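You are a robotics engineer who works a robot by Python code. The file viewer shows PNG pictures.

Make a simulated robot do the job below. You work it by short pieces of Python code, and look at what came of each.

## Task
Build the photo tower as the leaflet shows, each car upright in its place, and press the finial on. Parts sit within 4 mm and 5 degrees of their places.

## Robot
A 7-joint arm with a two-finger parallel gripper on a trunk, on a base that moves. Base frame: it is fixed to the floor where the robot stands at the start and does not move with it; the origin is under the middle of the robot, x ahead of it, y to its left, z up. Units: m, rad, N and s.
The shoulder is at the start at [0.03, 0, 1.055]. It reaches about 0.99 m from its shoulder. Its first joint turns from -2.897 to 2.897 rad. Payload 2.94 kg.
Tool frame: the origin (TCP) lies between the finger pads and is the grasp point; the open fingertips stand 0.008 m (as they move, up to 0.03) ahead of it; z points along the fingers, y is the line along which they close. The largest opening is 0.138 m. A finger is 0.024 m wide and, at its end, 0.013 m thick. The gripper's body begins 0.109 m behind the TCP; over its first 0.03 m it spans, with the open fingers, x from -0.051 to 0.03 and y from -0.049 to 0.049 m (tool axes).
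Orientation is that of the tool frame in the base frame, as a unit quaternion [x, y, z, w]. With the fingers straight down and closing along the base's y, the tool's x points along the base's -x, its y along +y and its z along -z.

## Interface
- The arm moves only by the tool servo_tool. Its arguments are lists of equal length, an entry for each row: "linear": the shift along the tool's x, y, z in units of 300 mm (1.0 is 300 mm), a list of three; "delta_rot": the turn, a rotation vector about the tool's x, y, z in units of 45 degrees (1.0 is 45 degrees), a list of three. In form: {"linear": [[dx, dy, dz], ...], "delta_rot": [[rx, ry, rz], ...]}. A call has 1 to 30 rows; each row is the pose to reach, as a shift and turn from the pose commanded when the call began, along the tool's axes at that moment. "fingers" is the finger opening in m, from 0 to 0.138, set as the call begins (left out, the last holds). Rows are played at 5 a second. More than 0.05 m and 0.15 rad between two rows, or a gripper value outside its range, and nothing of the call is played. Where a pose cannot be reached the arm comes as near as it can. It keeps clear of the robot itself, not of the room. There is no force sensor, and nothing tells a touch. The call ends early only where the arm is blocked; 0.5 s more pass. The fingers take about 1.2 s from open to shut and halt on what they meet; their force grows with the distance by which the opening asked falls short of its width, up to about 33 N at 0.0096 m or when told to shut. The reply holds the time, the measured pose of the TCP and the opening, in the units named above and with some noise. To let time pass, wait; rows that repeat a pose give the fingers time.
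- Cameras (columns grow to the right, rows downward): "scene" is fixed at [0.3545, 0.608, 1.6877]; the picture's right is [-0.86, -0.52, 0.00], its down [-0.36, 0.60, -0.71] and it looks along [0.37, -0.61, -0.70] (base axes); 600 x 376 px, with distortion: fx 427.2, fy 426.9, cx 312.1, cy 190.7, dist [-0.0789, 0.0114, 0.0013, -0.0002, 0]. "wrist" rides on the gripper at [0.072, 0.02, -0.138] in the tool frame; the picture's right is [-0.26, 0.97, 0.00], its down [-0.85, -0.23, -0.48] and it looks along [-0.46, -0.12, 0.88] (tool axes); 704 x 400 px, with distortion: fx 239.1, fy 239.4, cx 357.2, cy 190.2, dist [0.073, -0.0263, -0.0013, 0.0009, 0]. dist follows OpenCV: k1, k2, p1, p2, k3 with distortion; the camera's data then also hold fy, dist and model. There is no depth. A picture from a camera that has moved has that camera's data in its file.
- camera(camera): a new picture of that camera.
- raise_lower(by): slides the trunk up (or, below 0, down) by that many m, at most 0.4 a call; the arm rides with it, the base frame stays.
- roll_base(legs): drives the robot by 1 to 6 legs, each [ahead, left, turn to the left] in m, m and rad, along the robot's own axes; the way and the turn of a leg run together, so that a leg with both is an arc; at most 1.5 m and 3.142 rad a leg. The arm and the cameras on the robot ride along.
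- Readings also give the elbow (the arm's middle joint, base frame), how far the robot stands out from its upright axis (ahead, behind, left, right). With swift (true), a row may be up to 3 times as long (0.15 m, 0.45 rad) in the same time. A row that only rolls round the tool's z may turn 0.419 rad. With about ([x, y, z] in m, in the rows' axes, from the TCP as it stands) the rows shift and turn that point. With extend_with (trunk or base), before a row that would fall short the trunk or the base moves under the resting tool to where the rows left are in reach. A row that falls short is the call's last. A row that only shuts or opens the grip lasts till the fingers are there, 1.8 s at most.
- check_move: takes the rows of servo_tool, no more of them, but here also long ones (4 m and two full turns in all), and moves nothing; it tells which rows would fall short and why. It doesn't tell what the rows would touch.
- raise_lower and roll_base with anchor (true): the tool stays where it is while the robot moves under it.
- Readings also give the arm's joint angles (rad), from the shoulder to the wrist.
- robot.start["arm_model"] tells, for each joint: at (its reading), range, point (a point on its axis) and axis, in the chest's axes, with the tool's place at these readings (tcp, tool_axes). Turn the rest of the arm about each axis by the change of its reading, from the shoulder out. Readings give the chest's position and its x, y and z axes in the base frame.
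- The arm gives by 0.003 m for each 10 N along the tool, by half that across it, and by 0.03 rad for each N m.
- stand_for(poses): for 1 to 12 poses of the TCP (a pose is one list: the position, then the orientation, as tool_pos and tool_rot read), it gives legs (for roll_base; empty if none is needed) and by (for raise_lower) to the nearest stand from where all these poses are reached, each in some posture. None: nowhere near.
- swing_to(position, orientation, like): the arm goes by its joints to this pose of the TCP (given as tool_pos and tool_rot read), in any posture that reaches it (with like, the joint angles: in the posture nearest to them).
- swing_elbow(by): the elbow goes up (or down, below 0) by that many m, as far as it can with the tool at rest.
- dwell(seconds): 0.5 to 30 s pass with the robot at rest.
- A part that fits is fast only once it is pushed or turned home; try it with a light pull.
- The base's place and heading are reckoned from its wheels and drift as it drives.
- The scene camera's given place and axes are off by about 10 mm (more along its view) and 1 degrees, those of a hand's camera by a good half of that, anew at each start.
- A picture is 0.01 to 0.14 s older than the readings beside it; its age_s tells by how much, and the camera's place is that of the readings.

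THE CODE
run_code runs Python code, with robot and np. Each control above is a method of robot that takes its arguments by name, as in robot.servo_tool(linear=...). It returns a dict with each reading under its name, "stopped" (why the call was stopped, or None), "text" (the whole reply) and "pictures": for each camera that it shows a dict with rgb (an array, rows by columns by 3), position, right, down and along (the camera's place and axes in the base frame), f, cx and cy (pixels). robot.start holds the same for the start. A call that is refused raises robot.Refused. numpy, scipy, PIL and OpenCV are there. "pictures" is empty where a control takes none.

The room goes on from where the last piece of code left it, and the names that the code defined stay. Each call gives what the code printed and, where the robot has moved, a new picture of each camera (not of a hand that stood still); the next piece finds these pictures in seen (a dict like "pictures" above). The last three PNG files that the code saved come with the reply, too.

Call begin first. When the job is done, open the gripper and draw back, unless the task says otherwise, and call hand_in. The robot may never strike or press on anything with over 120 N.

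Request:
begin()

```text
The code runs in /workdir/runs/start0.
t: 0.0
tool_pos: [0.3671, -0.1788, 1.1198]
tool_rot: [0.001, 1.0, 0.001, 0.0]
gripper_width: 0.1381
joint angles: [0.276, -0.01, -0.211, 1.744, -0.002, 1.407, -0.485]
elbow: [0.056, -0.0148, 1.4136]
trunk travel left (down, up): [-0.275, 0.179]
robot x, y, heading: [0.0037, -0.0001, 0.001]
stands out: [0.418, 0.283, 0.283, 0.283]
chest position: [-0.0007, 0.0007, 1.0552]
chest axes: [[1.0, 0.0, 0.0], [0.0, 1.0, 0.0], [0.0, 0.0, 1.0]]
at 0 s; pictures: scene, wrist
```

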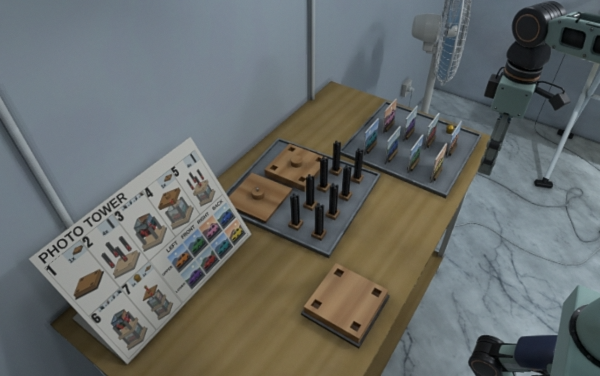

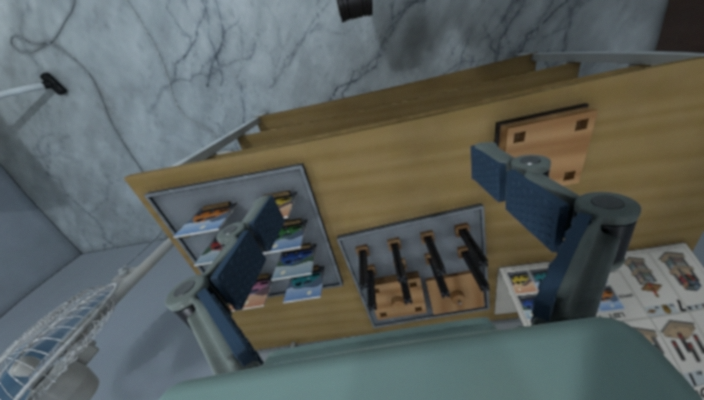

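```python
import numpy as np, cv2
from PIL import Image
s=robot.start
for k,v in s.items():
    if k!='pictures': print(k,v)
for c,p in s['pictures'].items():
    print(c,{k:(v if k!='rgb' else v.shape) for k,v in p.items()})
im=s['pictures']['scene']['rgb']
Image.fromarray(im).crop((20,125,270,375)).resize((1250,1250),Image.LANCZOS).save('a.png')
Image.fromarray(im).crop((210,80,500,360)).resize((1160,1120),Image.LANCZOS).save('b.png')
```

```text
stopped None
text t: 0.0
tool_pos: [0.3671, -0.1788, 1.1198]
tool_rot: [0.001, 1.0, 0.001, 0.0]
gripper_width: 0.1381
joint angles: [0.276, -0.01, -0.211, 1.744, -0.002, 1.407, -0.485]
elbow: [0.056, -0.0148, 1.4136]
trunk travel left (down, up): [-0.275, 0.179]
robot x, y, heading: [0.0037, -0.0001, 0.001]
stands out: [0.418, 0.283, 0.283, 0.283]
chest position: [-0.0007, 0.0007, 1.0552]
chest axes: [[1.0, 0.0, 0.0], [0.0, 1.0, 0.0], [0.0, 0.0, 1.0]]
t 0.0
tool_pos [0.3671, -0.1788, 1.1198]
tool_rot [0.001, 1.0, 0.001, 0.0]
gripper_width 0.1381
joint angles [0.276, -0.01, -0.211, 1.744, -0.002, 1.407, -0.485]
elbow [0.056, -0.0148, 1.4136]
trunk travel left (down, up) [-0.275, 0.179]
robot x, y, heading [0.0037, -0.0001, 0.001]
stands out [0.418, 0.283, 0.283, 0.283]
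chest position [-0.0007, 0.0007, 1.0552]
chest axes [[1.0, 0.0, 0.0], [0.0, 1.0, 0.0], [0.0, 0.0, 1.0]]
arm_model {'at': [0.27506, -0.0096, -0.21136, 1.74446, -0.00209, 1.40656, -0.48607], 'range': [[-2.86234, 2.86234], [-1.46608, 2.05949], [-2.56563, 2.56563], [0.03491, 2.56563], [-2.86234, 2.86234], [-2.00713, 2.00713], [-3.00197, 3.00197]], 'point': [[0.03, 0.0, -0.14], [0.03, 0.0, 0.0], [0.029, 0.0003, 0.108], [0.0569, -0.015, 0.3603], [0.1595, -0.0693, 0.3757], [0.3671, -0.179, 0.3368], [0.3671, -0.179, 0.2668]], 'axis': [[0.0, 0.0, -1.0], [0.2717, 0.9624, 0.0], [-0.0093, 0.0026, 1.0], [0.4675, 0.884, 0.002], [0.8723, -0.4609, -0.1634], [0.4672, 0.8842, 0.0], [0.0, 0.0, -1.0]], 'slides': [False, False, False, False, False, False, False], 'tcp': [0.3671, -0.179, 0.0648], 'tool_axes': [[-1.0, 0.0, 0.0], [0.0, 1.0, 0.0], [0.0, 0.0, -1.0]]}
scene {'position': array([0.3545, 0.608 , 1.6877]), 'right': array([-0.8569, -0.5154,  0.    ]), 'down': array([-0.363 ,  0.6035, -0.7099]), 'along': array([ 0.3659, -0.6084, -0.7043]), 'f': 427.2, 'cx': 312.1, 'cy': 190.7, 'fy': 426.9, 'dist': array([-0.0789,  0.0114,  0.0013, -0.0002,  0.    ]), 'model': 'radial', 'age_s': 0.032, 'rgb': (376, 600, 3)}
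wrist {'position': array([ 0.293 , -0.1589,  1.2582]), 'right': array([ 2.623e-01,  9.650e-01, -3.000e-04]), 'down': array([ 0.8487, -0.2305,  0.4761]), 'along': array([ 0.4594, -0.1252, -0.8794]), 'f': 239.1, 'cx': 357.2, 'cy': 190.2, 'fy': 239.4, 'dist': array([ 0.073 , -0.0263, -0.0013,  0.0009,  0.    ]), 'model': 'radial', 'age_s': 0.046, 'rgb': (400, 704, 3)}
at 0 s; pictures: a.png, b.png
```

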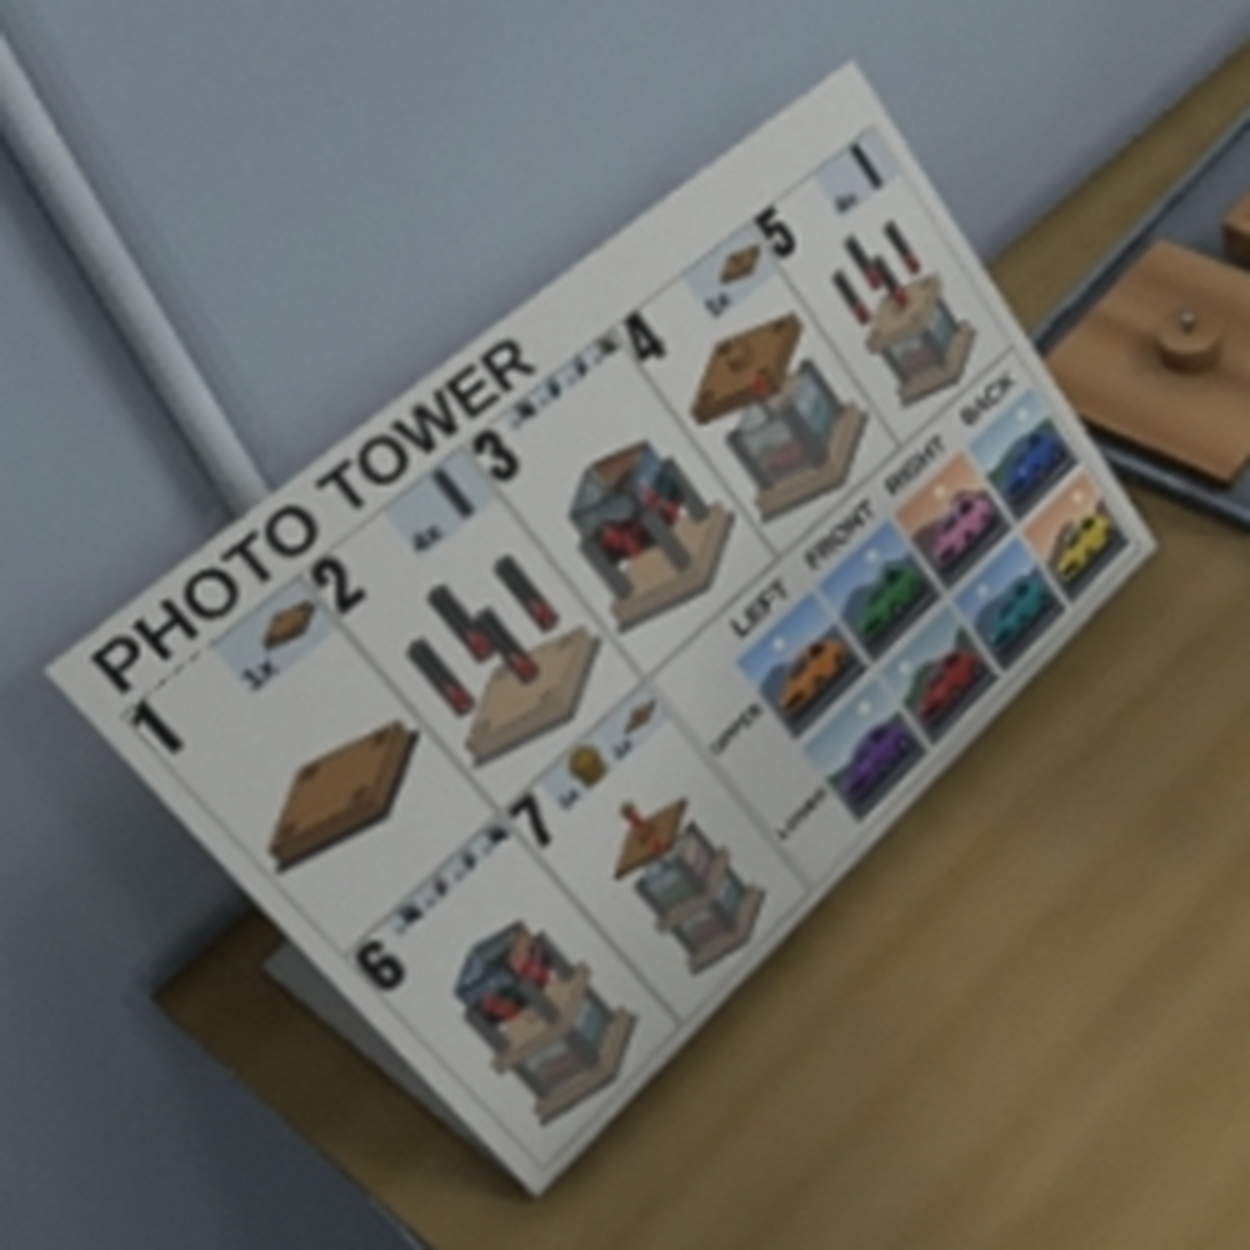

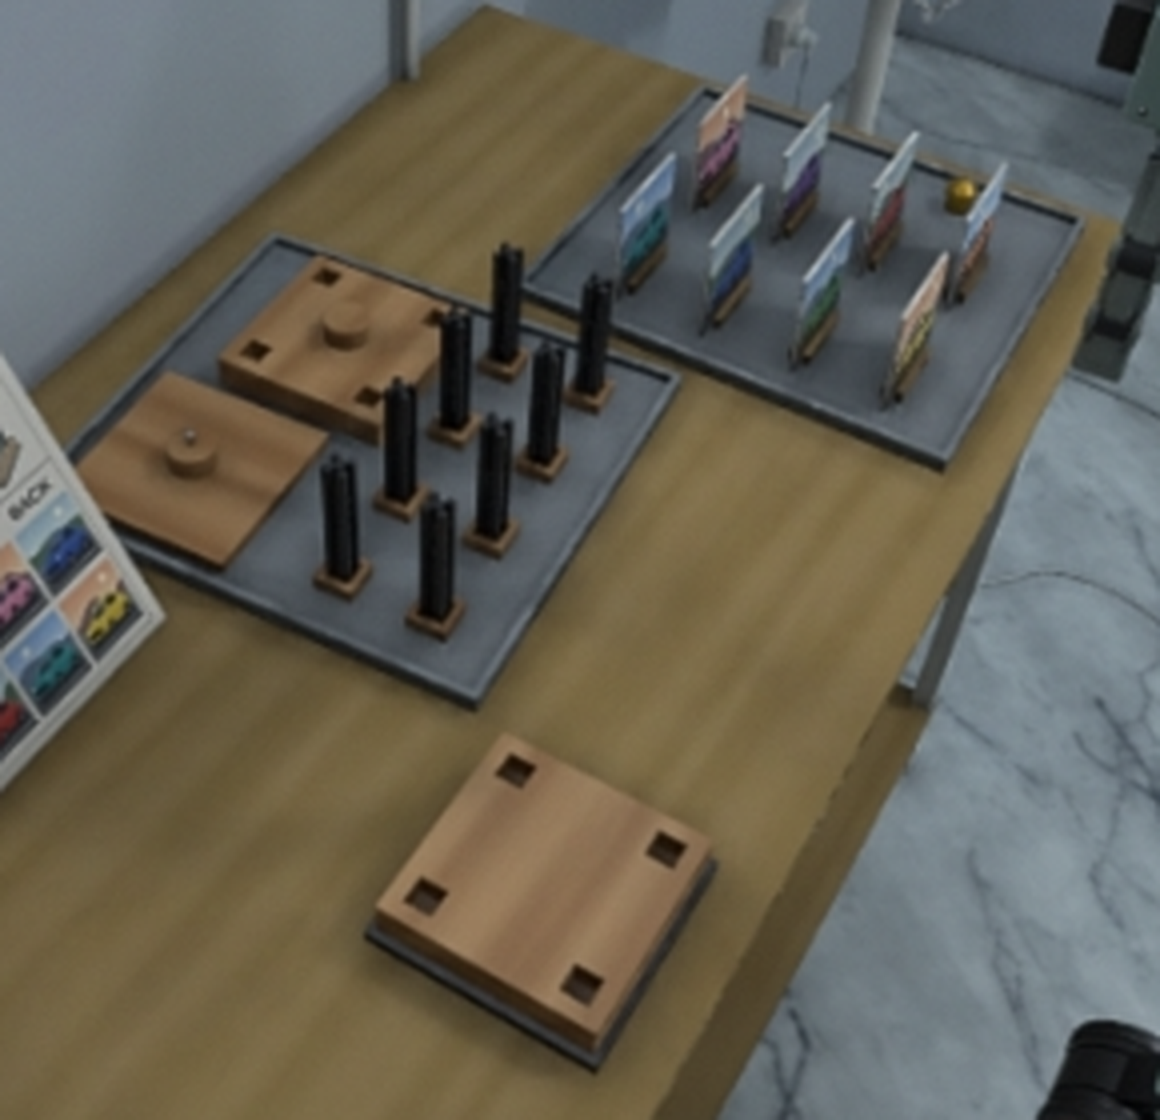

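```python
from scipy.spatial.transform import Rotation as Rot
import time, pickle
np.set_printoptions(precision=4,suppress=True,linewidth=150)
def Kof(p): return np.array([[p['f'],0,p['cx']],[0,p.get('fy',p['f']),p['cy']],[0,0,1.]])
def Rof(p): 
    M=np.array([p['right'],p['down'],p['along']]).T
    u,_,vt=np.linalg.svd(M); return u@vt
def ray(p,uv):
    n=cv2.undistortPointsIter(np.array([[uv]],float),Kof(p),np.array(p['dist'],float),None,None,(3,50,1e-9))[0,0]
    d=Rof(p)@np.array([n[0],n[1],1.]); return np.array(p['position'],float),d/np.linalg.norm(d)
def proj(p,X):
    X=np.atleast_2d(np.array(X,float)); c=(X-p['position'])@Rof(p)
    return cv2.projectPoints(c,np.zeros(3),np.zeros(3),Kof(p),np.array(p['dist'],float))[0][:,0]
def onz(p,uv,z):
    o,d=ray(p,uv); return o+d*(z-o[2])/d[2]
def tri(obs):
    A=np.zeros((3,3));b=np.zeros(3);R=[]
    for p,uv in obs:
        o,d=ray(p,uv);M=np.eye(3)-np.outer(d,d);A+=M;b+=M@o;R.append((o,M))
    X=np.linalg.solve(A,b); return X,[round(float(np.linalg.norm(M@(X-o))),4) for o,M in R]
S0=s['pictures']['scene'];W0=s['pictures']['wrist']
print(tri([(S0,(376.5,292)),(W0,(519,137))]))
print(tri([(S0,(355.2,326.2)),(W0,(581,125))]))
print(tri([(S0,(316.5,304)),(W0,(570,175))]))
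print('tray',tri([(S0,(445.5,195.5)),(W0,(303,166))]))
print('tray',tri([(S0,(380,174)),(W0,(338,238))]))
print('tray',tri([(S0,(328.5,256)),(W0,(484,205))]))
print('leaf',tri([(S0,(251.5,234)),(W0,(499,268))]))
```

```text
(array([0.4937, 0.0811, 0.8349]), [0.0067, 0.0067])
(array([0.4993, 0.1799, 0.8321]), [0.0047, 0.0047])
(array([0.5978, 0.1768, 0.8309]), [0.0063, 0.0063])
tray (array([ 0.4551, -0.3154,  0.8187]), [0.0126, 0.0126])
tray (array([ 0.6604, -0.3106,  0.8041]), [0.0136, 0.0136])
tray (array([0.6468, 0.0328, 0.8067]), [0.0084, 0.0084])
leaf (array([0.8649, 0.0689, 0.7941]), [0.0081, 0.0081])
at 0 s; pictures: none, as the robot has not moved
```

```python
class St: pass
st=St(); st.p=np.array([0.3671,-0.179,1.1198]); st.R=Rot.from_quat([0,1,0,0]); st.last=s
def Rd(yaw=0,pitch=0,roll=0):
    # fingers down; yaw about base z (deg); pitch>0 leans fingers toward (yawed) +x ; roll about yawed x
    return Rot.from_euler('z',yaw,degrees=True)*Rot.from_euler('y',-pitch,degrees=True)*Rot.from_euler('x',roll,degrees=True)*Rot.from_quat([0,1,0,0])
def rows_to(p,R,step=0.04,astep=0.12,p0=None,R0=None):
    p0=st.p if p0 is None else p0; R0=st.R if R0 is None else R0
    d=R0.inv().apply(np.array(p)-p0); rv=(R0.inv()*R).as_rotvec()
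    n=max(1,int(np.ceil(max(np.linalg.norm(d)/step,np.linalg.norm(rv)/astep)-1e-9)))
    return d,rv,n
def rep(r):
    e=np.array(r['tool_pos'])-st.p; a=(Rot.from_quat(r['tool_rot'])*st.R.inv()).as_rotvec()
    return f"t={r['t']} pos={r['tool_pos']} err_mm={np.round(e*1000,1)} aerr_deg={np.round(np.degrees(a),2)} w={r['gripper_width']} stop={r['stopped']}"
def move(p=None,R=None,f=None,step=0.04,astep=0.12,hold=0,v=True,**kw):
    p=st.p.copy() if p is None else np.array(p,float); R=st.R if R is None else R
    while True:
        d,rv,n=rows_to(p,R,step,astep)
        m=min(n,30-hold)
        fr=[(i+1)/n for i in range(m)]; fr+= [fr[-1]]*(hold if m==n else 0)
        a=dict(linear=[list(map(float,d*t/0.3)) for t in fr],delta_rot=[list(map(float,rv*t/(np.pi/4))) for t in fr],**kw)
        if f is not None: a['fingers']=float(f)
        r=robot.servo_tool(**a); st.last=r
        st.p=st.p+st.R.apply(d*fr[-1]); st.R=st.R*Rot.from_rotvec(rv*fr[-1])
        if r['stopped']:
            print('STOPPED',r['text']); st.p=np.array(r['tool_pos']); st.R=Rot.from_quat(r['tool_rot']); return r
        if m==n: break
    if v: print(rep(r))
    return r
def check(p,R):
    d,rv,n=rows_to(p,R); n=min(n,30)
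    fr=[(i+1)/n for i in range(n)]
    r=robot.check_move(linear=[list(map(float,d*t/0.3)) for t in fr],delta_rot=[list(map(float,rv*t/(np.pi/4))) for t in fr]); return r['text']
shots={}
def snap(name=None,cam='wrist'):
    r=robot.camera(camera=cam); p=r['pictures'][cam]; p=dict(p)
    p['tp']=np.array(r.get('tool_pos',st.last['tool_pos'])); p['tq']=np.array(r.get('tool_rot',st.last['tool_rot'])); p['cp']=st.p.copy(); p['cq']=st.R.as_quat(); p['w']=r.get('gripper_width')
    if name: shots[name]=p
    return p
def show(p,box=None,k=2,fn='a.png',rot=0,gam=1.0):
    a=p['rgb'] if isinstance(p,dict) else p
    if gam!=1: a=(255*(a/255.)**gam).astype(np.uint8)
    im=Image.fromarray(a)
    if box: im=im.crop(box)
    im=im.resize((im.width*k,im.height*k),Image.BICUBIC)
    if rot: im=im.rotate(rot,expand=True)
    im.save(fn)
for uv in [(30,259),(191,137)]:
    print(onz(S0,uv,0.98),onz(S0,uv,1.03))
print(onz(S0,(128,364),0.80),onz(S0,(251.5,234),0.80))
print(check([0.62,0.22,1.10],Rd(0,0)))
```

```text
[1.1234 0.4738 0.98  ] [1.0691 0.4833 1.03  ]
[ 1.1113 -0.0116  0.98  ] [1.0578 0.0322 1.03  ]
[0.8818 0.4935 0.8   ] [0.8699 0.0663 0.8   ]
every row is in reach
at 0 s; pictures: scene, wrist
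```

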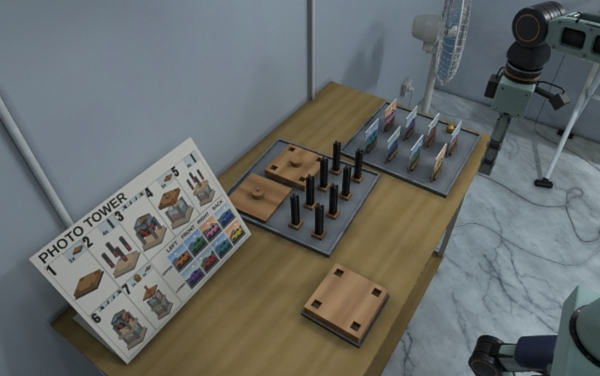

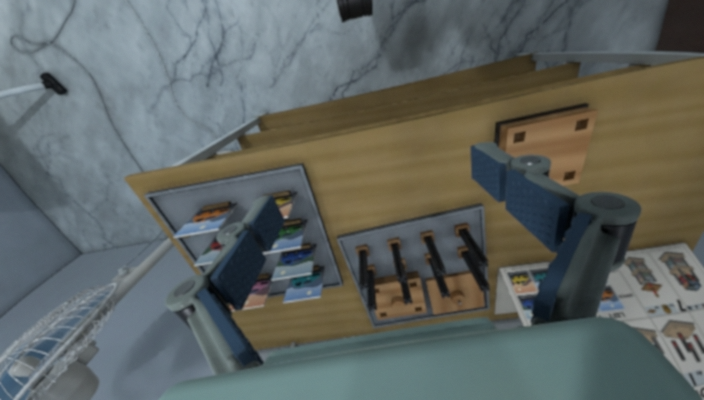

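```python
move([0.60,0.15,1.12],Rd(0,20))
move([0.84,0.26,1.06],Rd(10,35))
p=snap('leaf1'); show(p,k=2,rot=180)
print(st.last['text'])
```

```text
t=2.7 pos=[0.5953, 0.1512, 1.1241] err_mm=[-4.7  1.2  4.1] aerr_deg=[ 0.13  0.08 -0.09] w=0.1381 stop=None
t=4.8 pos=[0.8114, 0.2451, 1.0655] err_mm=[-28.6 -14.9   5.5] aerr_deg=[ 0.02  1.91 -1.04] w=0.1381 stop=None
t: 4.8
tool_pos: [0.8114, 0.2451, 1.0655]
tool_rot: [-0.074, 0.956, 0.025, 0.284]
gripper_width: 0.1381
joint angles: [-0.325, 1.147, 0.101, 0.171, -0.199, 1.255, 0.192]
elbow: [0.3535, 0.1108, 1.174]
out of reach, approached as far as the arm can: row 7 (row 7: the arm is stretched; short by 0.033 m and 0.035 rad)
joints allow a turn about the tool's z of: [2.793, -3.142]
trunk travel left (down, up): [-0.275, 0.179]
robot x, y, heading: [0.0037, -0.0001, 0.001]
stands out: [0.839, 0.283, 0.332, 0.283]
chest position: [0.0001, -0.0005, 1.0551]
chest axes: [[1.0, 0.0, -0.0001], [0.0, 1.0, 0.0], [0.0001, 0.0, 1.0]]
at 5 s; pictures: scene, wrist, a.png
```

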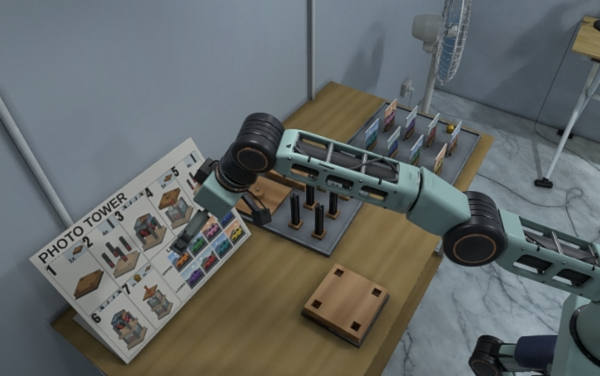

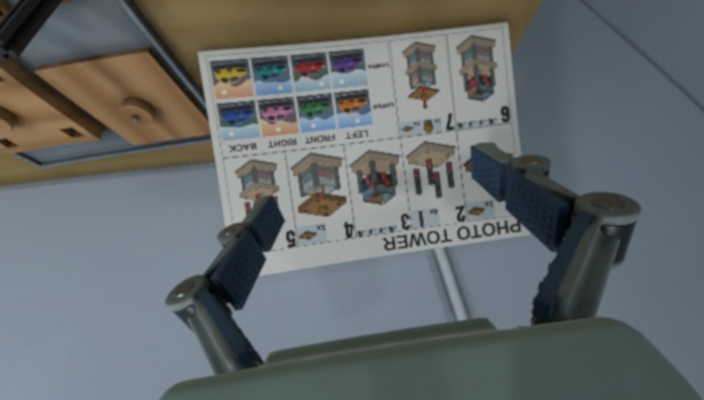

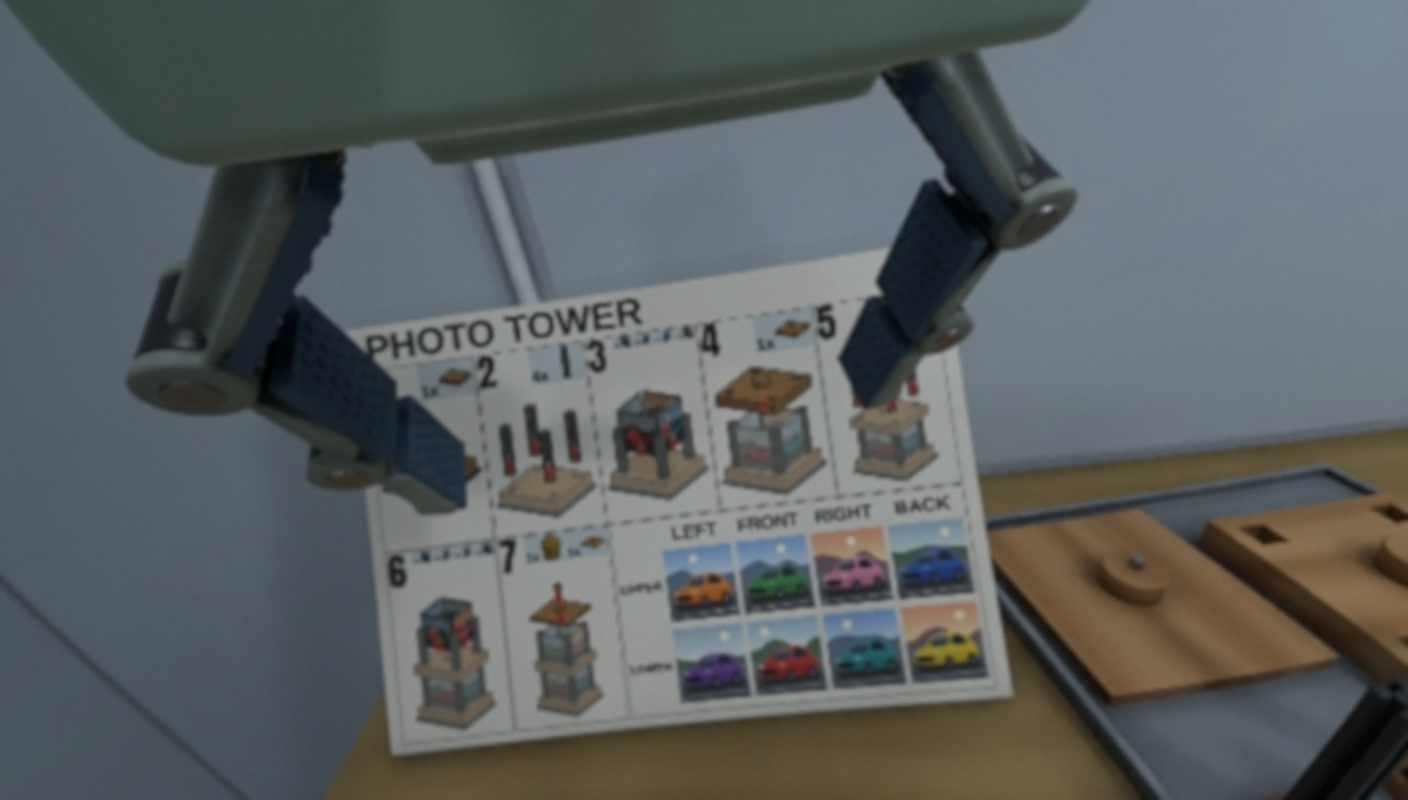

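```python
r=robot.servo_tool(linear=[[0,0,0]]*2,delta_rot=[[0,0,0]]*2); print(r['text']); print(r.keys())
def sync(n=4):
    P=[];Q=[]
    for i in range(n):
        r=robot.camera(camera='wrist') 
        P.append(r['tool_pos']);Q.append(r['tool_rot'])
    return np.array(P),np.array(Q)
r=robot.camera(camera='wrist'); print(r['text']); print(r.keys())
```

```text
t: 5.2
tool_pos: [0.8115, 0.245, 1.0658]
tool_rot: [-0.074, 0.956, 0.025, 0.284]
gripper_width: 0.1381
joint angles: [-0.325, 1.147, 0.101, 0.171, -0.199, 1.255, 0.192]
elbow: [0.3535, 0.1108, 1.174]
joints allow a turn about the tool's z of: [2.793, -3.142]
trunk travel left (down, up): [-0.275, 0.179]
robot x, y, heading: [0.0037, -0.0001, 0.001]
stands out: [0.839, 0.283, 0.331, 0.283]
chest position: [-0.0, -0.0005, 1.0552]
chest axes: [[1.0, 0.0, 0.0], [0.0, 1.0, 0.0], [0.0, 0.0, 1.0]]
dict_keys(['stopped', 'text', 't', 'tool_pos', 'tool_rot', 'gripper_width', 'joint angles', 'elbow', "joints allow a turn about the tool's z of", 'trunk travel left (down, up)', 'robot x, y, heading', 'stands out', 'chest position', 'chest axes', 'pictures'])
taken
dict_keys(['stopped', 'text', 'taken', 'pictures'])
at 5 s; pictures: scene, wrist
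```

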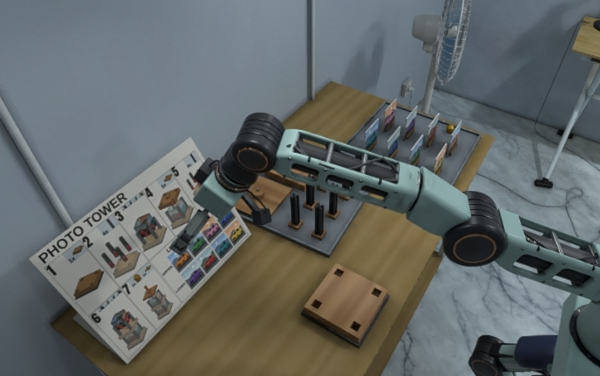

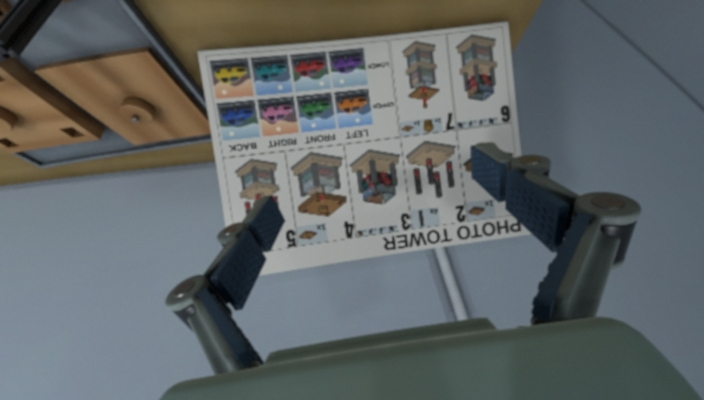

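```python
def resync(r=None):
    r=r or st.last
    st.p=np.array(r['tool_pos']); st.R=Rot.from_quat(r['tool_rot'])
resync(robot.servo_tool(linear=[[0,0,0]],delta_rot=[[0,0,0]]))
def move(p=None,R=None,f=None,step=0.04,astep=0.12,hold=0,v=True,**kw):
    p=st.p.copy() if p is None else np.array(p,float); R=st.R if R is None else R
    while True:
        d,rv,n=rows_to(p,R,step,astep)
        m=min(n,30-hold)
        fr=[(i+1)/n for i in range(m)]; fr+= [fr[-1]]*(hold if m==n else 0)
        a=dict(linear=[list(map(float,d*t/0.3)) for t in fr],delta_rot=[list(map(float,rv*t/(np.pi/4))) for t in fr],**kw)
        if f is not None: a['fingers']=float(f)
        r=robot.servo_tool(**a); st.last=r
        st.p=st.p+st.R.apply(d*fr[-1]); st.R=st.R*Rot.from_rotvec(rv*fr[-1])
        extra=[k for k in r if k not in ('stopped','text','t','tool_pos','tool_rot','gripper_width','joint angles','elbow',"joints allow a turn about the tool's z of",'trunk travel left (down, up)','robot x, y, heading','stands out','chest position','chest axes','pictures')]
        if r['stopped'] or 'out of reach' in r['text']:
            print('STOPPED/SHORT',rep(r),'\n',r['text']); resync(r); raise RuntimeError('move short')
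        if extra: print('EXTRA',{k:r[k] for k in extra})
        if m==n: break
    if v: print(rep(r))
    return r
print(check([0.87,0.24,0.93],Rd(10,55)))
p=snap(); print(repr(p['position'][0]),repr(p['right'][0]))
```

```text
every row is in reach
np.float64(0.6736) np.float64(0.0682)
at 6 s; pictures: scene, wrist
```

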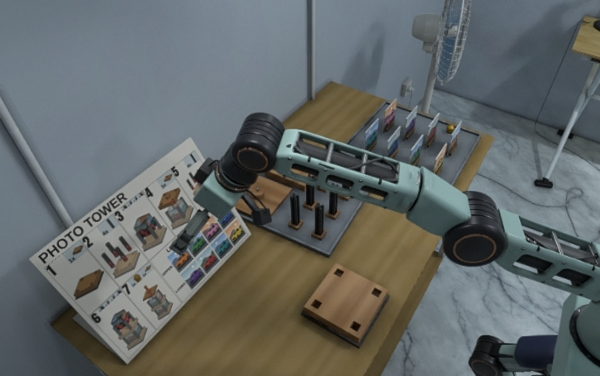

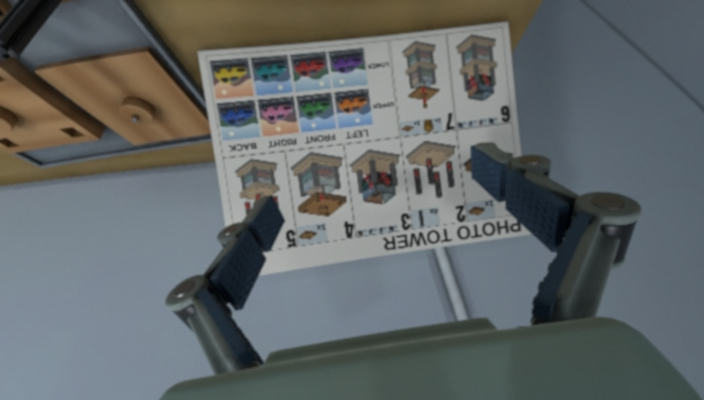

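```python
p=shots['leaf1']
print(tri([(S0,(251.5,234)),(p,(198,51))]),tri([(S0,(128,364)),(p,(509,22))]),tri([(S0,(125,247)),(p,(354,200))]))
def avgsnap(name=None,n=4,cam='wrist'):
    L=[snap(cam=cam) for i in range(n)]
    p=dict(L[-1]); p['rgbf']=np.mean([q['rgb'].astype(np.float32) for q in L],0); p['rgb']=np.clip(p['rgbf']+.5,0,255).astype(np.uint8)
    for k in ('position','right','down','along'): p[k]=np.mean([q[k] for q in L],0)
    p['sd']=np.std([q['position'] for q in L],0)
    if name: shots[name]=p
    return p
move([0.85,0.27,0.96],Rd(12,42),hold=2)
t0=time.time();p=avgsnap('leaf2');print(time.time()-t0,p['sd']); show(p,k=2,rot=180,gam=0.8)
```

```text
(array([0.8249, 0.106 , 0.8674]), [0.0057, 0.0057]) (array([0.8804, 0.4938, 0.8022]), [0.0001, 0.0001]) (array([1.0618, 0.2749, 0.9161]), [0.045, 0.045])
t=7.0 pos=[0.8502, 0.2718, 0.9587] err_mm=[ 0.2  1.8 -1.3] aerr_deg=[-0.01 -0.19 -0.08] w=0.1381 stop=None
2.5905165672302246 [0. 0. 0.]
at 7 s; pictures: scene, wrist, a.png
```

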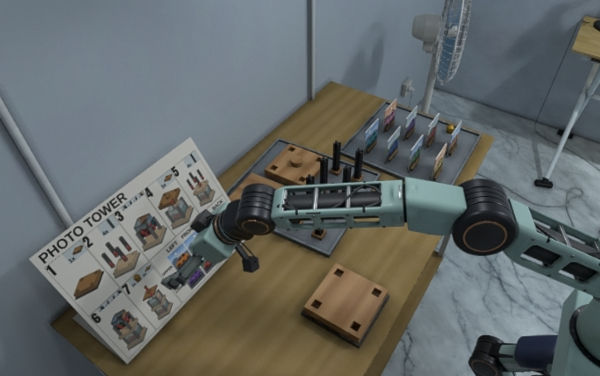

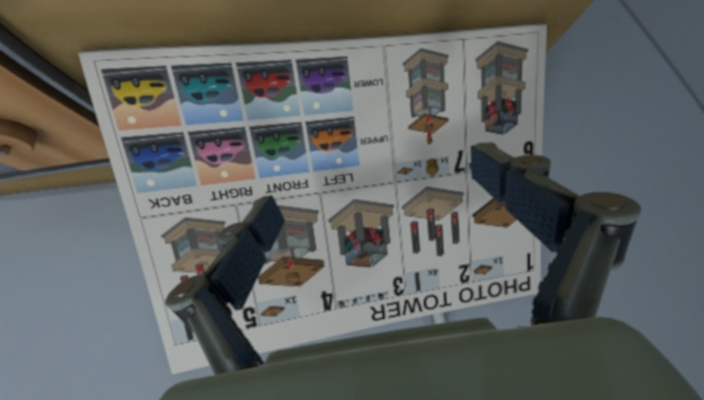

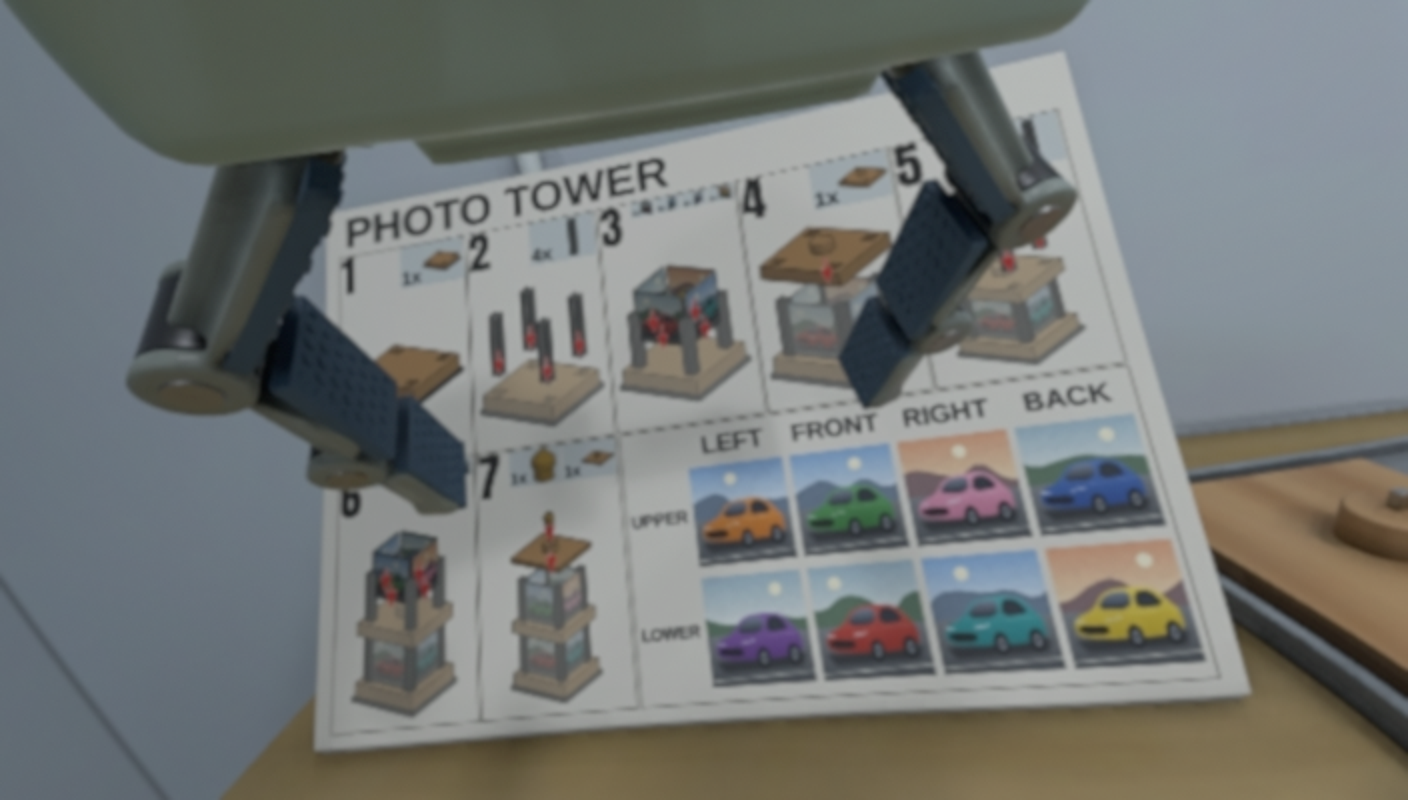

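```python
move([0.75,0.22,1.02],Rd(5,25))
move([0.56,0.13,0.93],Rd(0,0),hold=2)
p=avgsnap('b0',2); show(p,k=2)
print(st.last['text'])
```

```text
t=8.3 pos=[0.7471, 0.2205, 1.0195] err_mm=[-2.9  0.5 -0.5] aerr_deg=[-0.   -0.21 -0.19] w=0.1381 stop=None
t=10.0 pos=[0.5594, 0.1294, 0.9291] err_mm=[-0.6 -0.6 -0.9] aerr_deg=[-0.23 -0.57 -0.34] w=0.1381 stop=None
t: 10.0
tool_pos: [0.5594, 0.1294, 0.9291]
tool_rot: [0.003, 1.0, -0.002, 0.005]
gripper_width: 0.1381
joint angles: [-0.138, 0.567, 0.152, 1.52, -0.101, 1.056, 0.321]
elbow: [0.2465, 0.0358, 1.3433]
joints allow a turn about the tool's z of: [3.491, -3.84]
trunk travel left (down, up): [-0.275, 0.179]
robot x, y, heading: [0.0037, -0.0001, 0.001]
stands out: [0.609, 0.283, 0.283, 0.283]
chest position: [-0.0001, -0.0005, 1.0549]
chest axes: [[1.0, 0.0, 0.0001], [0.0, 1.0, 0.0], [-0.0001, 0.0, 1.0]]
at 10 s; pictures: scene, wrist, a.png
```

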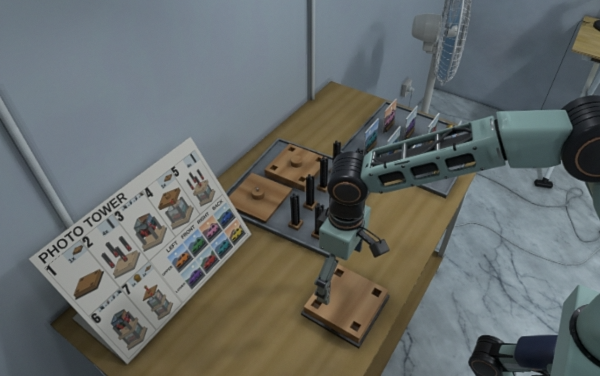

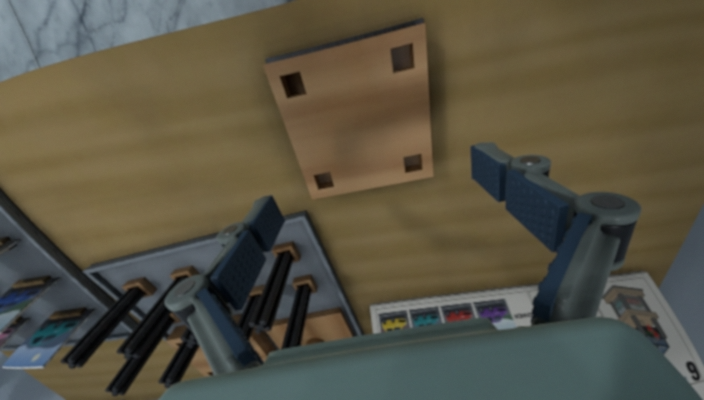

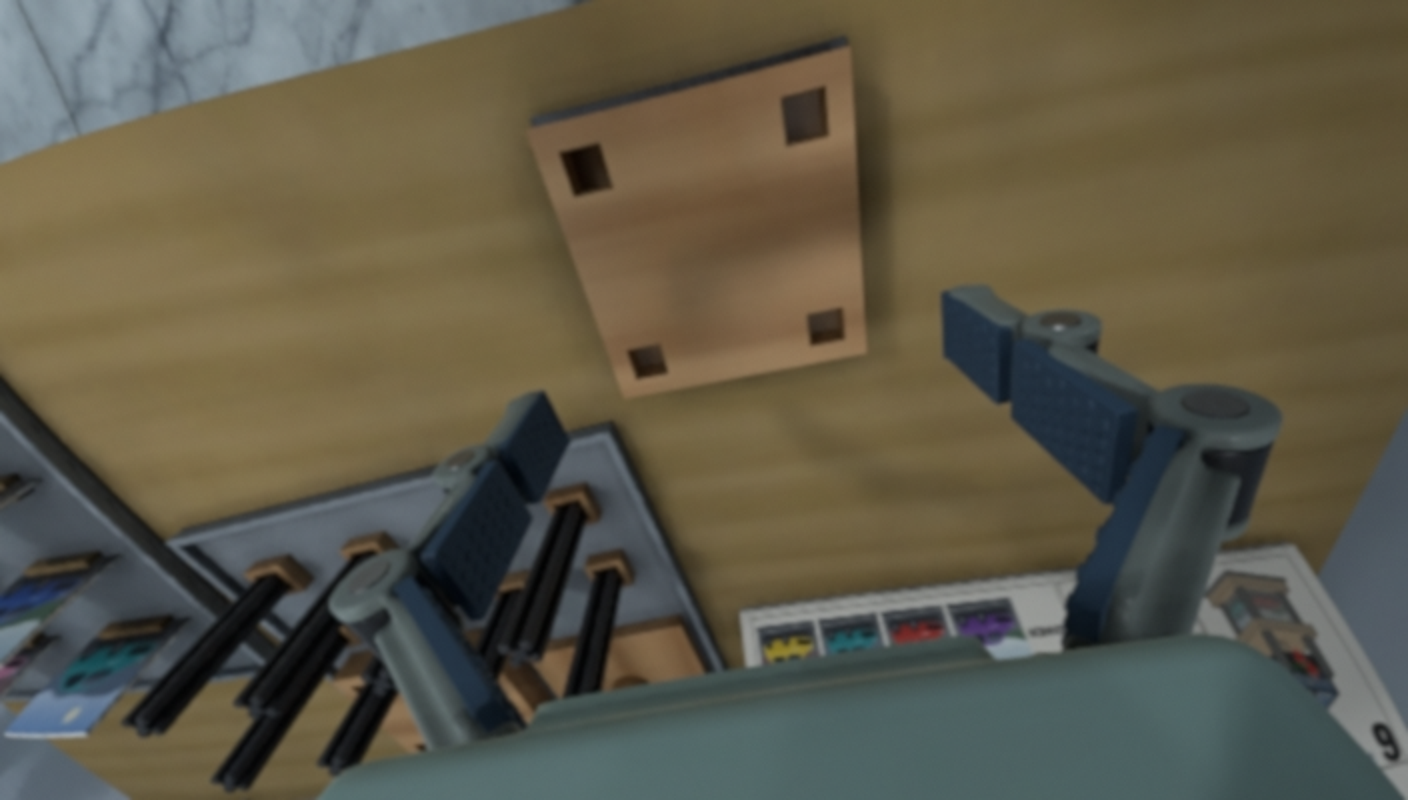

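```python
def b2s(u,v): return (210+u/4-0.375,80+v/4-0.375)
print('roof knob',tri([(S0,b2s(190,437)),(shots['leaf1'],(135.5,118))]))
print('deck knob',onz(S0,b2s(347,316),0.845))
for uv in [(343,572),(436,615),(403,497),(493,535),(455,427),(543,460),(504,361),(590,393)]: print('post foot',onz(S0,b2s(*uv),0.815))
for uv in [(648,272),(733,305),(819,340),(908,375),(718,187),(802,218),(886,248),(971,278),(960,197)]: print('card foot',onz(S0,b2s(*uv),0.815))
for uv in [(1030,460),(850,760),(660,1100)]: print('table edge',onz(S0,b2s(*uv),0.80))
p=shots['b0']
for uv in [(0,81),(150,40),(285,2)]: print('table edge w',onz(p,uv,0.80))
print('hole',tri([(S0,b2s(666,848)),(p,(293,84.5))]),tri([(S0,b2s(581,985)),(p,(402.5,58))]),tri([(S0,b2s(426,896)),(p,(412.5,163))]),tri([(S0,b2s(516,770)),(p,(323.5,180.5))]))
```

```text
roof knob (array([ 0.9668, -0.1017,  0.7773]), [0.0083, 0.0083])
deck knob [ 0.9044 -0.2138  0.845 ]
post foot [ 0.7835 -0.0177  0.815 ]
post foot [ 0.7108 -0.0177  0.815 ]
post foot [ 0.7849 -0.0982  0.815 ]
post foot [ 0.7131 -0.0993  0.815 ]
post foot [ 0.7889 -0.1783  0.815 ]
post foot [ 0.7176 -0.1814  0.815 ]
post foot [ 0.7929 -0.2603  0.815 ]
post foot [ 0.7205 -0.2621  0.815 ]
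card foot [ 0.7449 -0.4152  0.815 ]
card foot [ 0.6692 -0.4126  0.815 ]
card foot [ 0.5949 -0.4085  0.815 ]
card foot [ 0.5215 -0.4059  0.815 ]
card foot [ 0.743 -0.552  0.815]
card foot [ 0.6645 -0.5486  0.815 ]
card foot [ 0.5894 -0.5469  0.815 ]
card foot [ 0.5162 -0.5459  0.815 ]
card foot [ 0.5585 -0.6488  0.815 ]
table edge [ 0.4148 -0.3811  0.8   ]
table edge [ 0.4351 -0.0604  0.8   ]
table edge [0.4431 0.2002 0.8   ]
table edge w [ 0.4134 -0.1994  0.8   ]
table edge w [ 0.4263 -0.0292  0.8   ]
table edge w [0.4319 0.1012 0.8   ]
hole (array([0.4927, 0.1025, 0.8757]), [0.0019, 0.0019]) (array([0.4996, 0.1856, 0.848 ]), [0.0025, 0.0025]) (array([0.5975, 0.1796, 0.8383]), [0.0055, 0.0055]) (array([0.5927, 0.0833, 0.8406]), [0.0074, 0.0074])
at 10 s; pictures: none, as the robot has not moved
```

```python
print('knee',tri([(S0,(485,357)),(W0,(355,8))]))
show(W0,(150,0,704,200),k=3,fn='a.png',gam=0.7)
show(S0,(350,180,600,376),k=5,fn='b.png',gam=0.7)
P=[]
for pos,R in [([0.745,-0.55,0.89],Rd(0,0)),([0.745,-0.55,1.0],Rd(0,0)),([0.91,-0.05,0.85],Rd(0,15)),([0.905,-0.21,0.86],Rd(0,15)),([0.547,0.128,1.2],Rd(0,0)),([0.5,0.18,0.9],Rd(0,0)),([0.56,-0.65,0.84],Rd(0,0))]:
    P.append(list(map(float,list(pos)+list(R.as_quat()))))
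print(robot.stand_for(poses=P)['text'])
```

```text
knee (array([ 0.1814, -0.135 ,  0.4264]), [0.0016, 0.0016])
legs: None
by: None
at 10 s; pictures: scene, wrist, a.png, b.png
```

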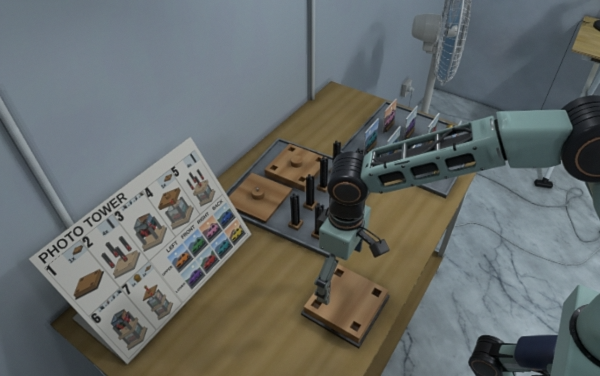

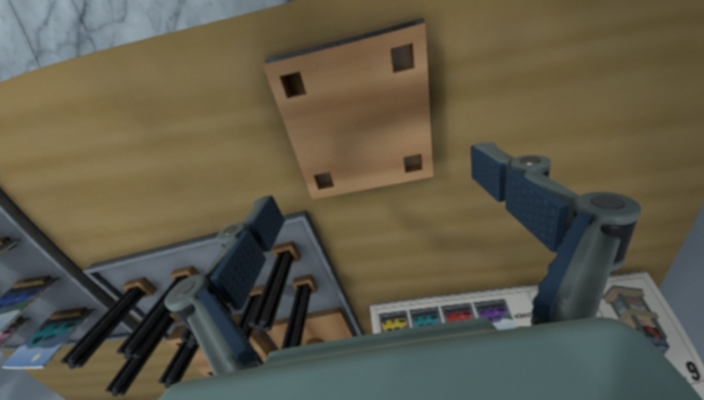

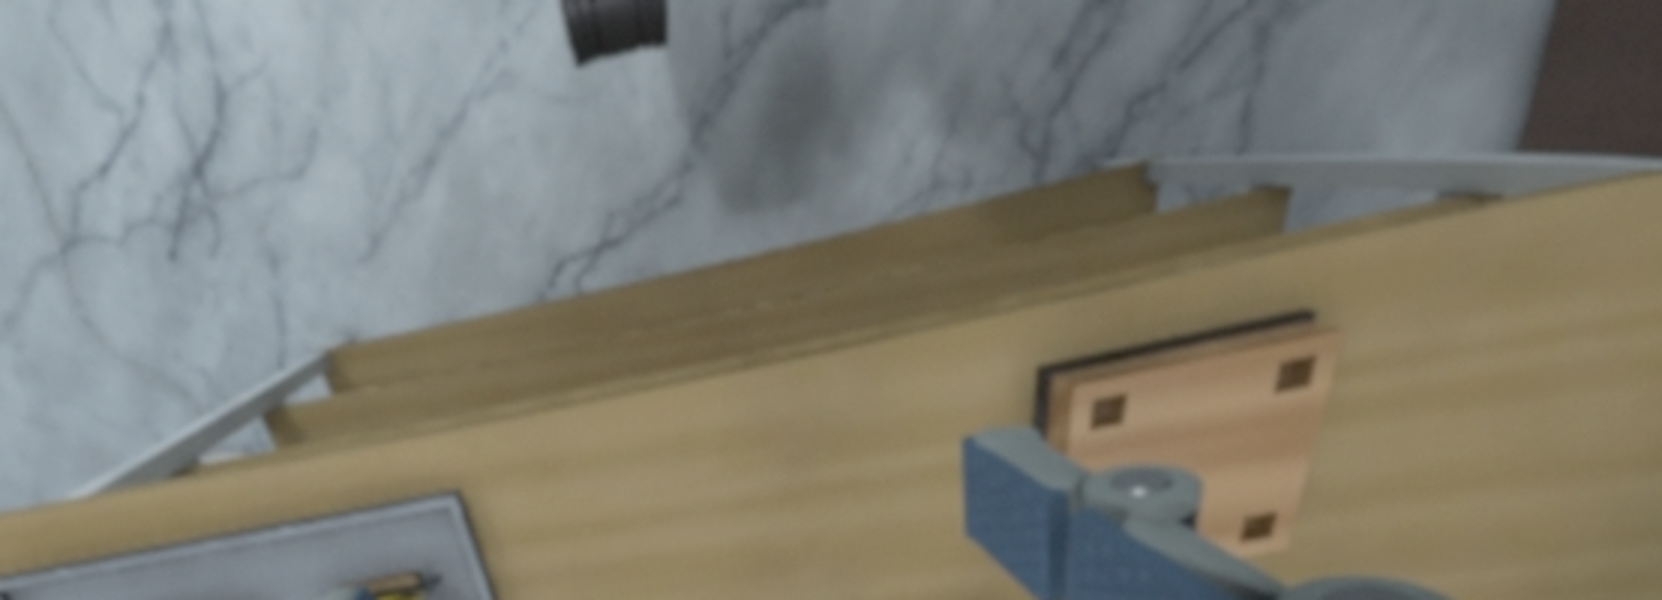

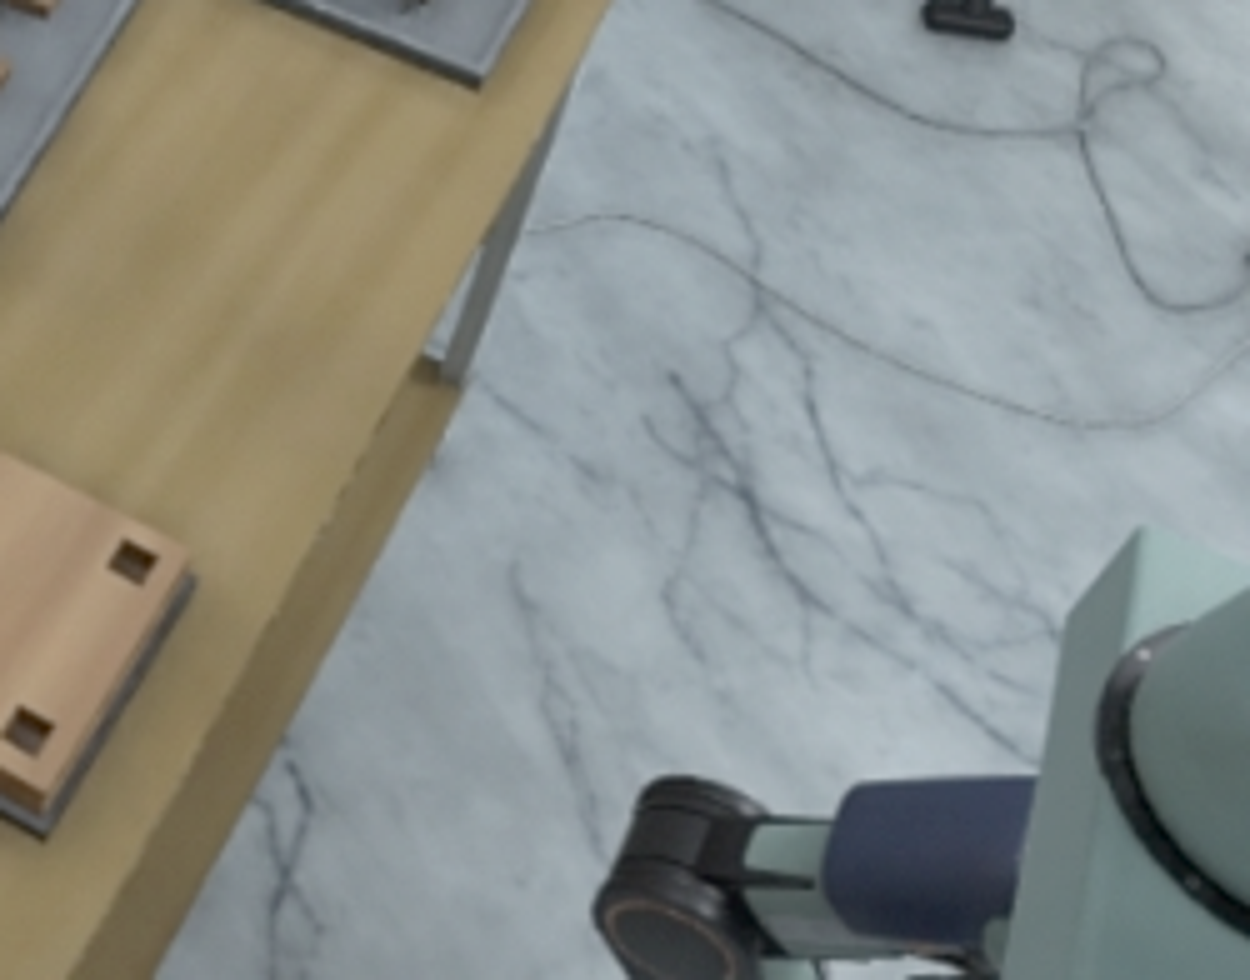

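```python
def pose(pos,R): return list(map(float,list(pos)+list(R.as_quat())))
for i in range(len(P)): print(i,robot.stand_for(poses=[P[i]])['text'].replace('\n',' '))
print(robot.stand_for(poses=[P[0],P[1],P[4],P[5]])['text'].replace('\n',' '))
print(robot.stand_for(poses=[P[2],P[3],P[4],P[5]])['text'].replace('\n',' '))
# own kinematics
am=s['arm_model']
def fk(q):
    pts=np.array(am['point'],float); ax=np.array(am['axis'],float); T=np.eye(4); out=[]
    for i in range(7):
        out.append((T@np.r_[pts[i],1])[:3])
        Ri=Rot.from_rotvec(ax[i]/np.linalg.norm(ax[i])*(q[i]-am['at'][i])).as_matrix(); M=np.eye(4); M[:3,:3]=Ri; M[:3,3]=pts[i]-Ri@pts[i]; T=T@M
    return (T@np.r_[am['tcp'],1])[:3],T[:3,:3]@np.array(am['tool_axes']).T,np.array(out)
q=[-0.325, 1.147, 0.101, 0.171, -0.199, 1.255, 0.192]; t,R,o=fk(q); print(t+[0,0,1.055],np.linalg.norm(o[5]-o[1]))
q[3]=0.035; t,R,o=fk(q); print(np.linalg.norm(o[5]-o[1]))
```

```text
0 legs: [[0.075, -0.45, 0.0]] by: 0.1
1 legs: [[0.075, -0.45, 0.0]] by: 0.1
2 legs: None by: None
3 legs: None by: None
4 legs: [[0.075, 0.0, 0.0]] by: 0.1
5 legs: [] by: 0.0
6 legs: [[0.075, -0.3, 0.0]] by: 0.0
legs: None by: None
legs: None by: None
[0.8121 0.2444 1.0651] 0.7132459315143874
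0.7110874651759306
at 10 s; pictures: scene, wrist
```

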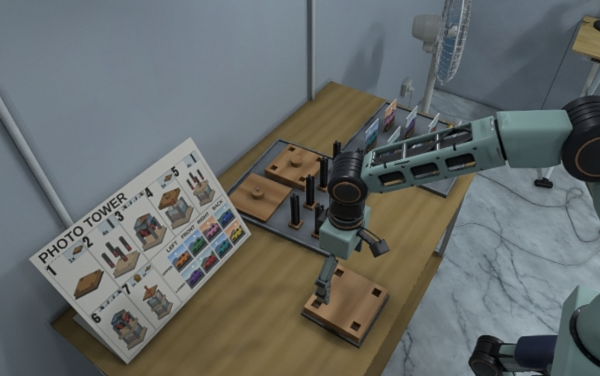

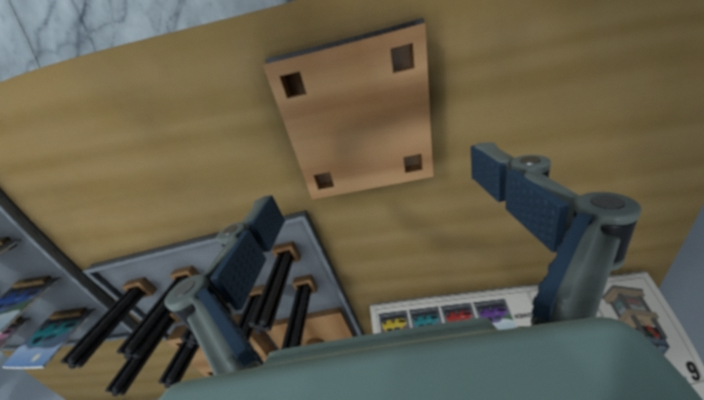

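```python
move([0.58,0.10,1.03],Rd(0,5))
move([0.79,-0.06,1.01],Rd(0,25),hold=2)
p=avgsnap('t1',2); show(p,k=2,fn='a.png',rot=180,gam=0.7)
move([0.77,-0.22,1.01],Rd(0,25),hold=2)
p=avgsnap('t2',2); show(p,k=2,fn='b.png',rot=180,gam=0.7)
move([0.56,-0.43,1.01],Rd(-45,15),hold=2)
p=avgsnap('t3',2); show(p,k=2,fn='c.png',rot=180,gam=0.7)
```

```text
t=11.1 pos=[0.5802, 0.1011, 1.0307] err_mm=[0.2 1.1 0.7] aerr_deg=[ 0.01  0.07 -0.23] w=0.1381 stop=None
t=13.1 pos=[0.7894, -0.0623, 1.0099] err_mm=[-0.6 -2.3 -0.1] aerr_deg=[-0.25  0.04  0.06] w=0.1381 stop=None
t=14.7 pos=[0.7673, -0.2214, 1.0092] err_mm=[-2.7 -1.4 -0.8] aerr_deg=[-0.27 -0.07  0.17] w=0.1381 stop=None
t=16.9 pos=[0.5559, -0.4321, 1.0064] err_mm=[-4.1 -2.1 -3.6] aerr_deg=[-0.16 -0.11 -0.07] w=0.1381 stop=None
at 17 s; pictures: scene, wrist, a.png, b.png, c.png
```

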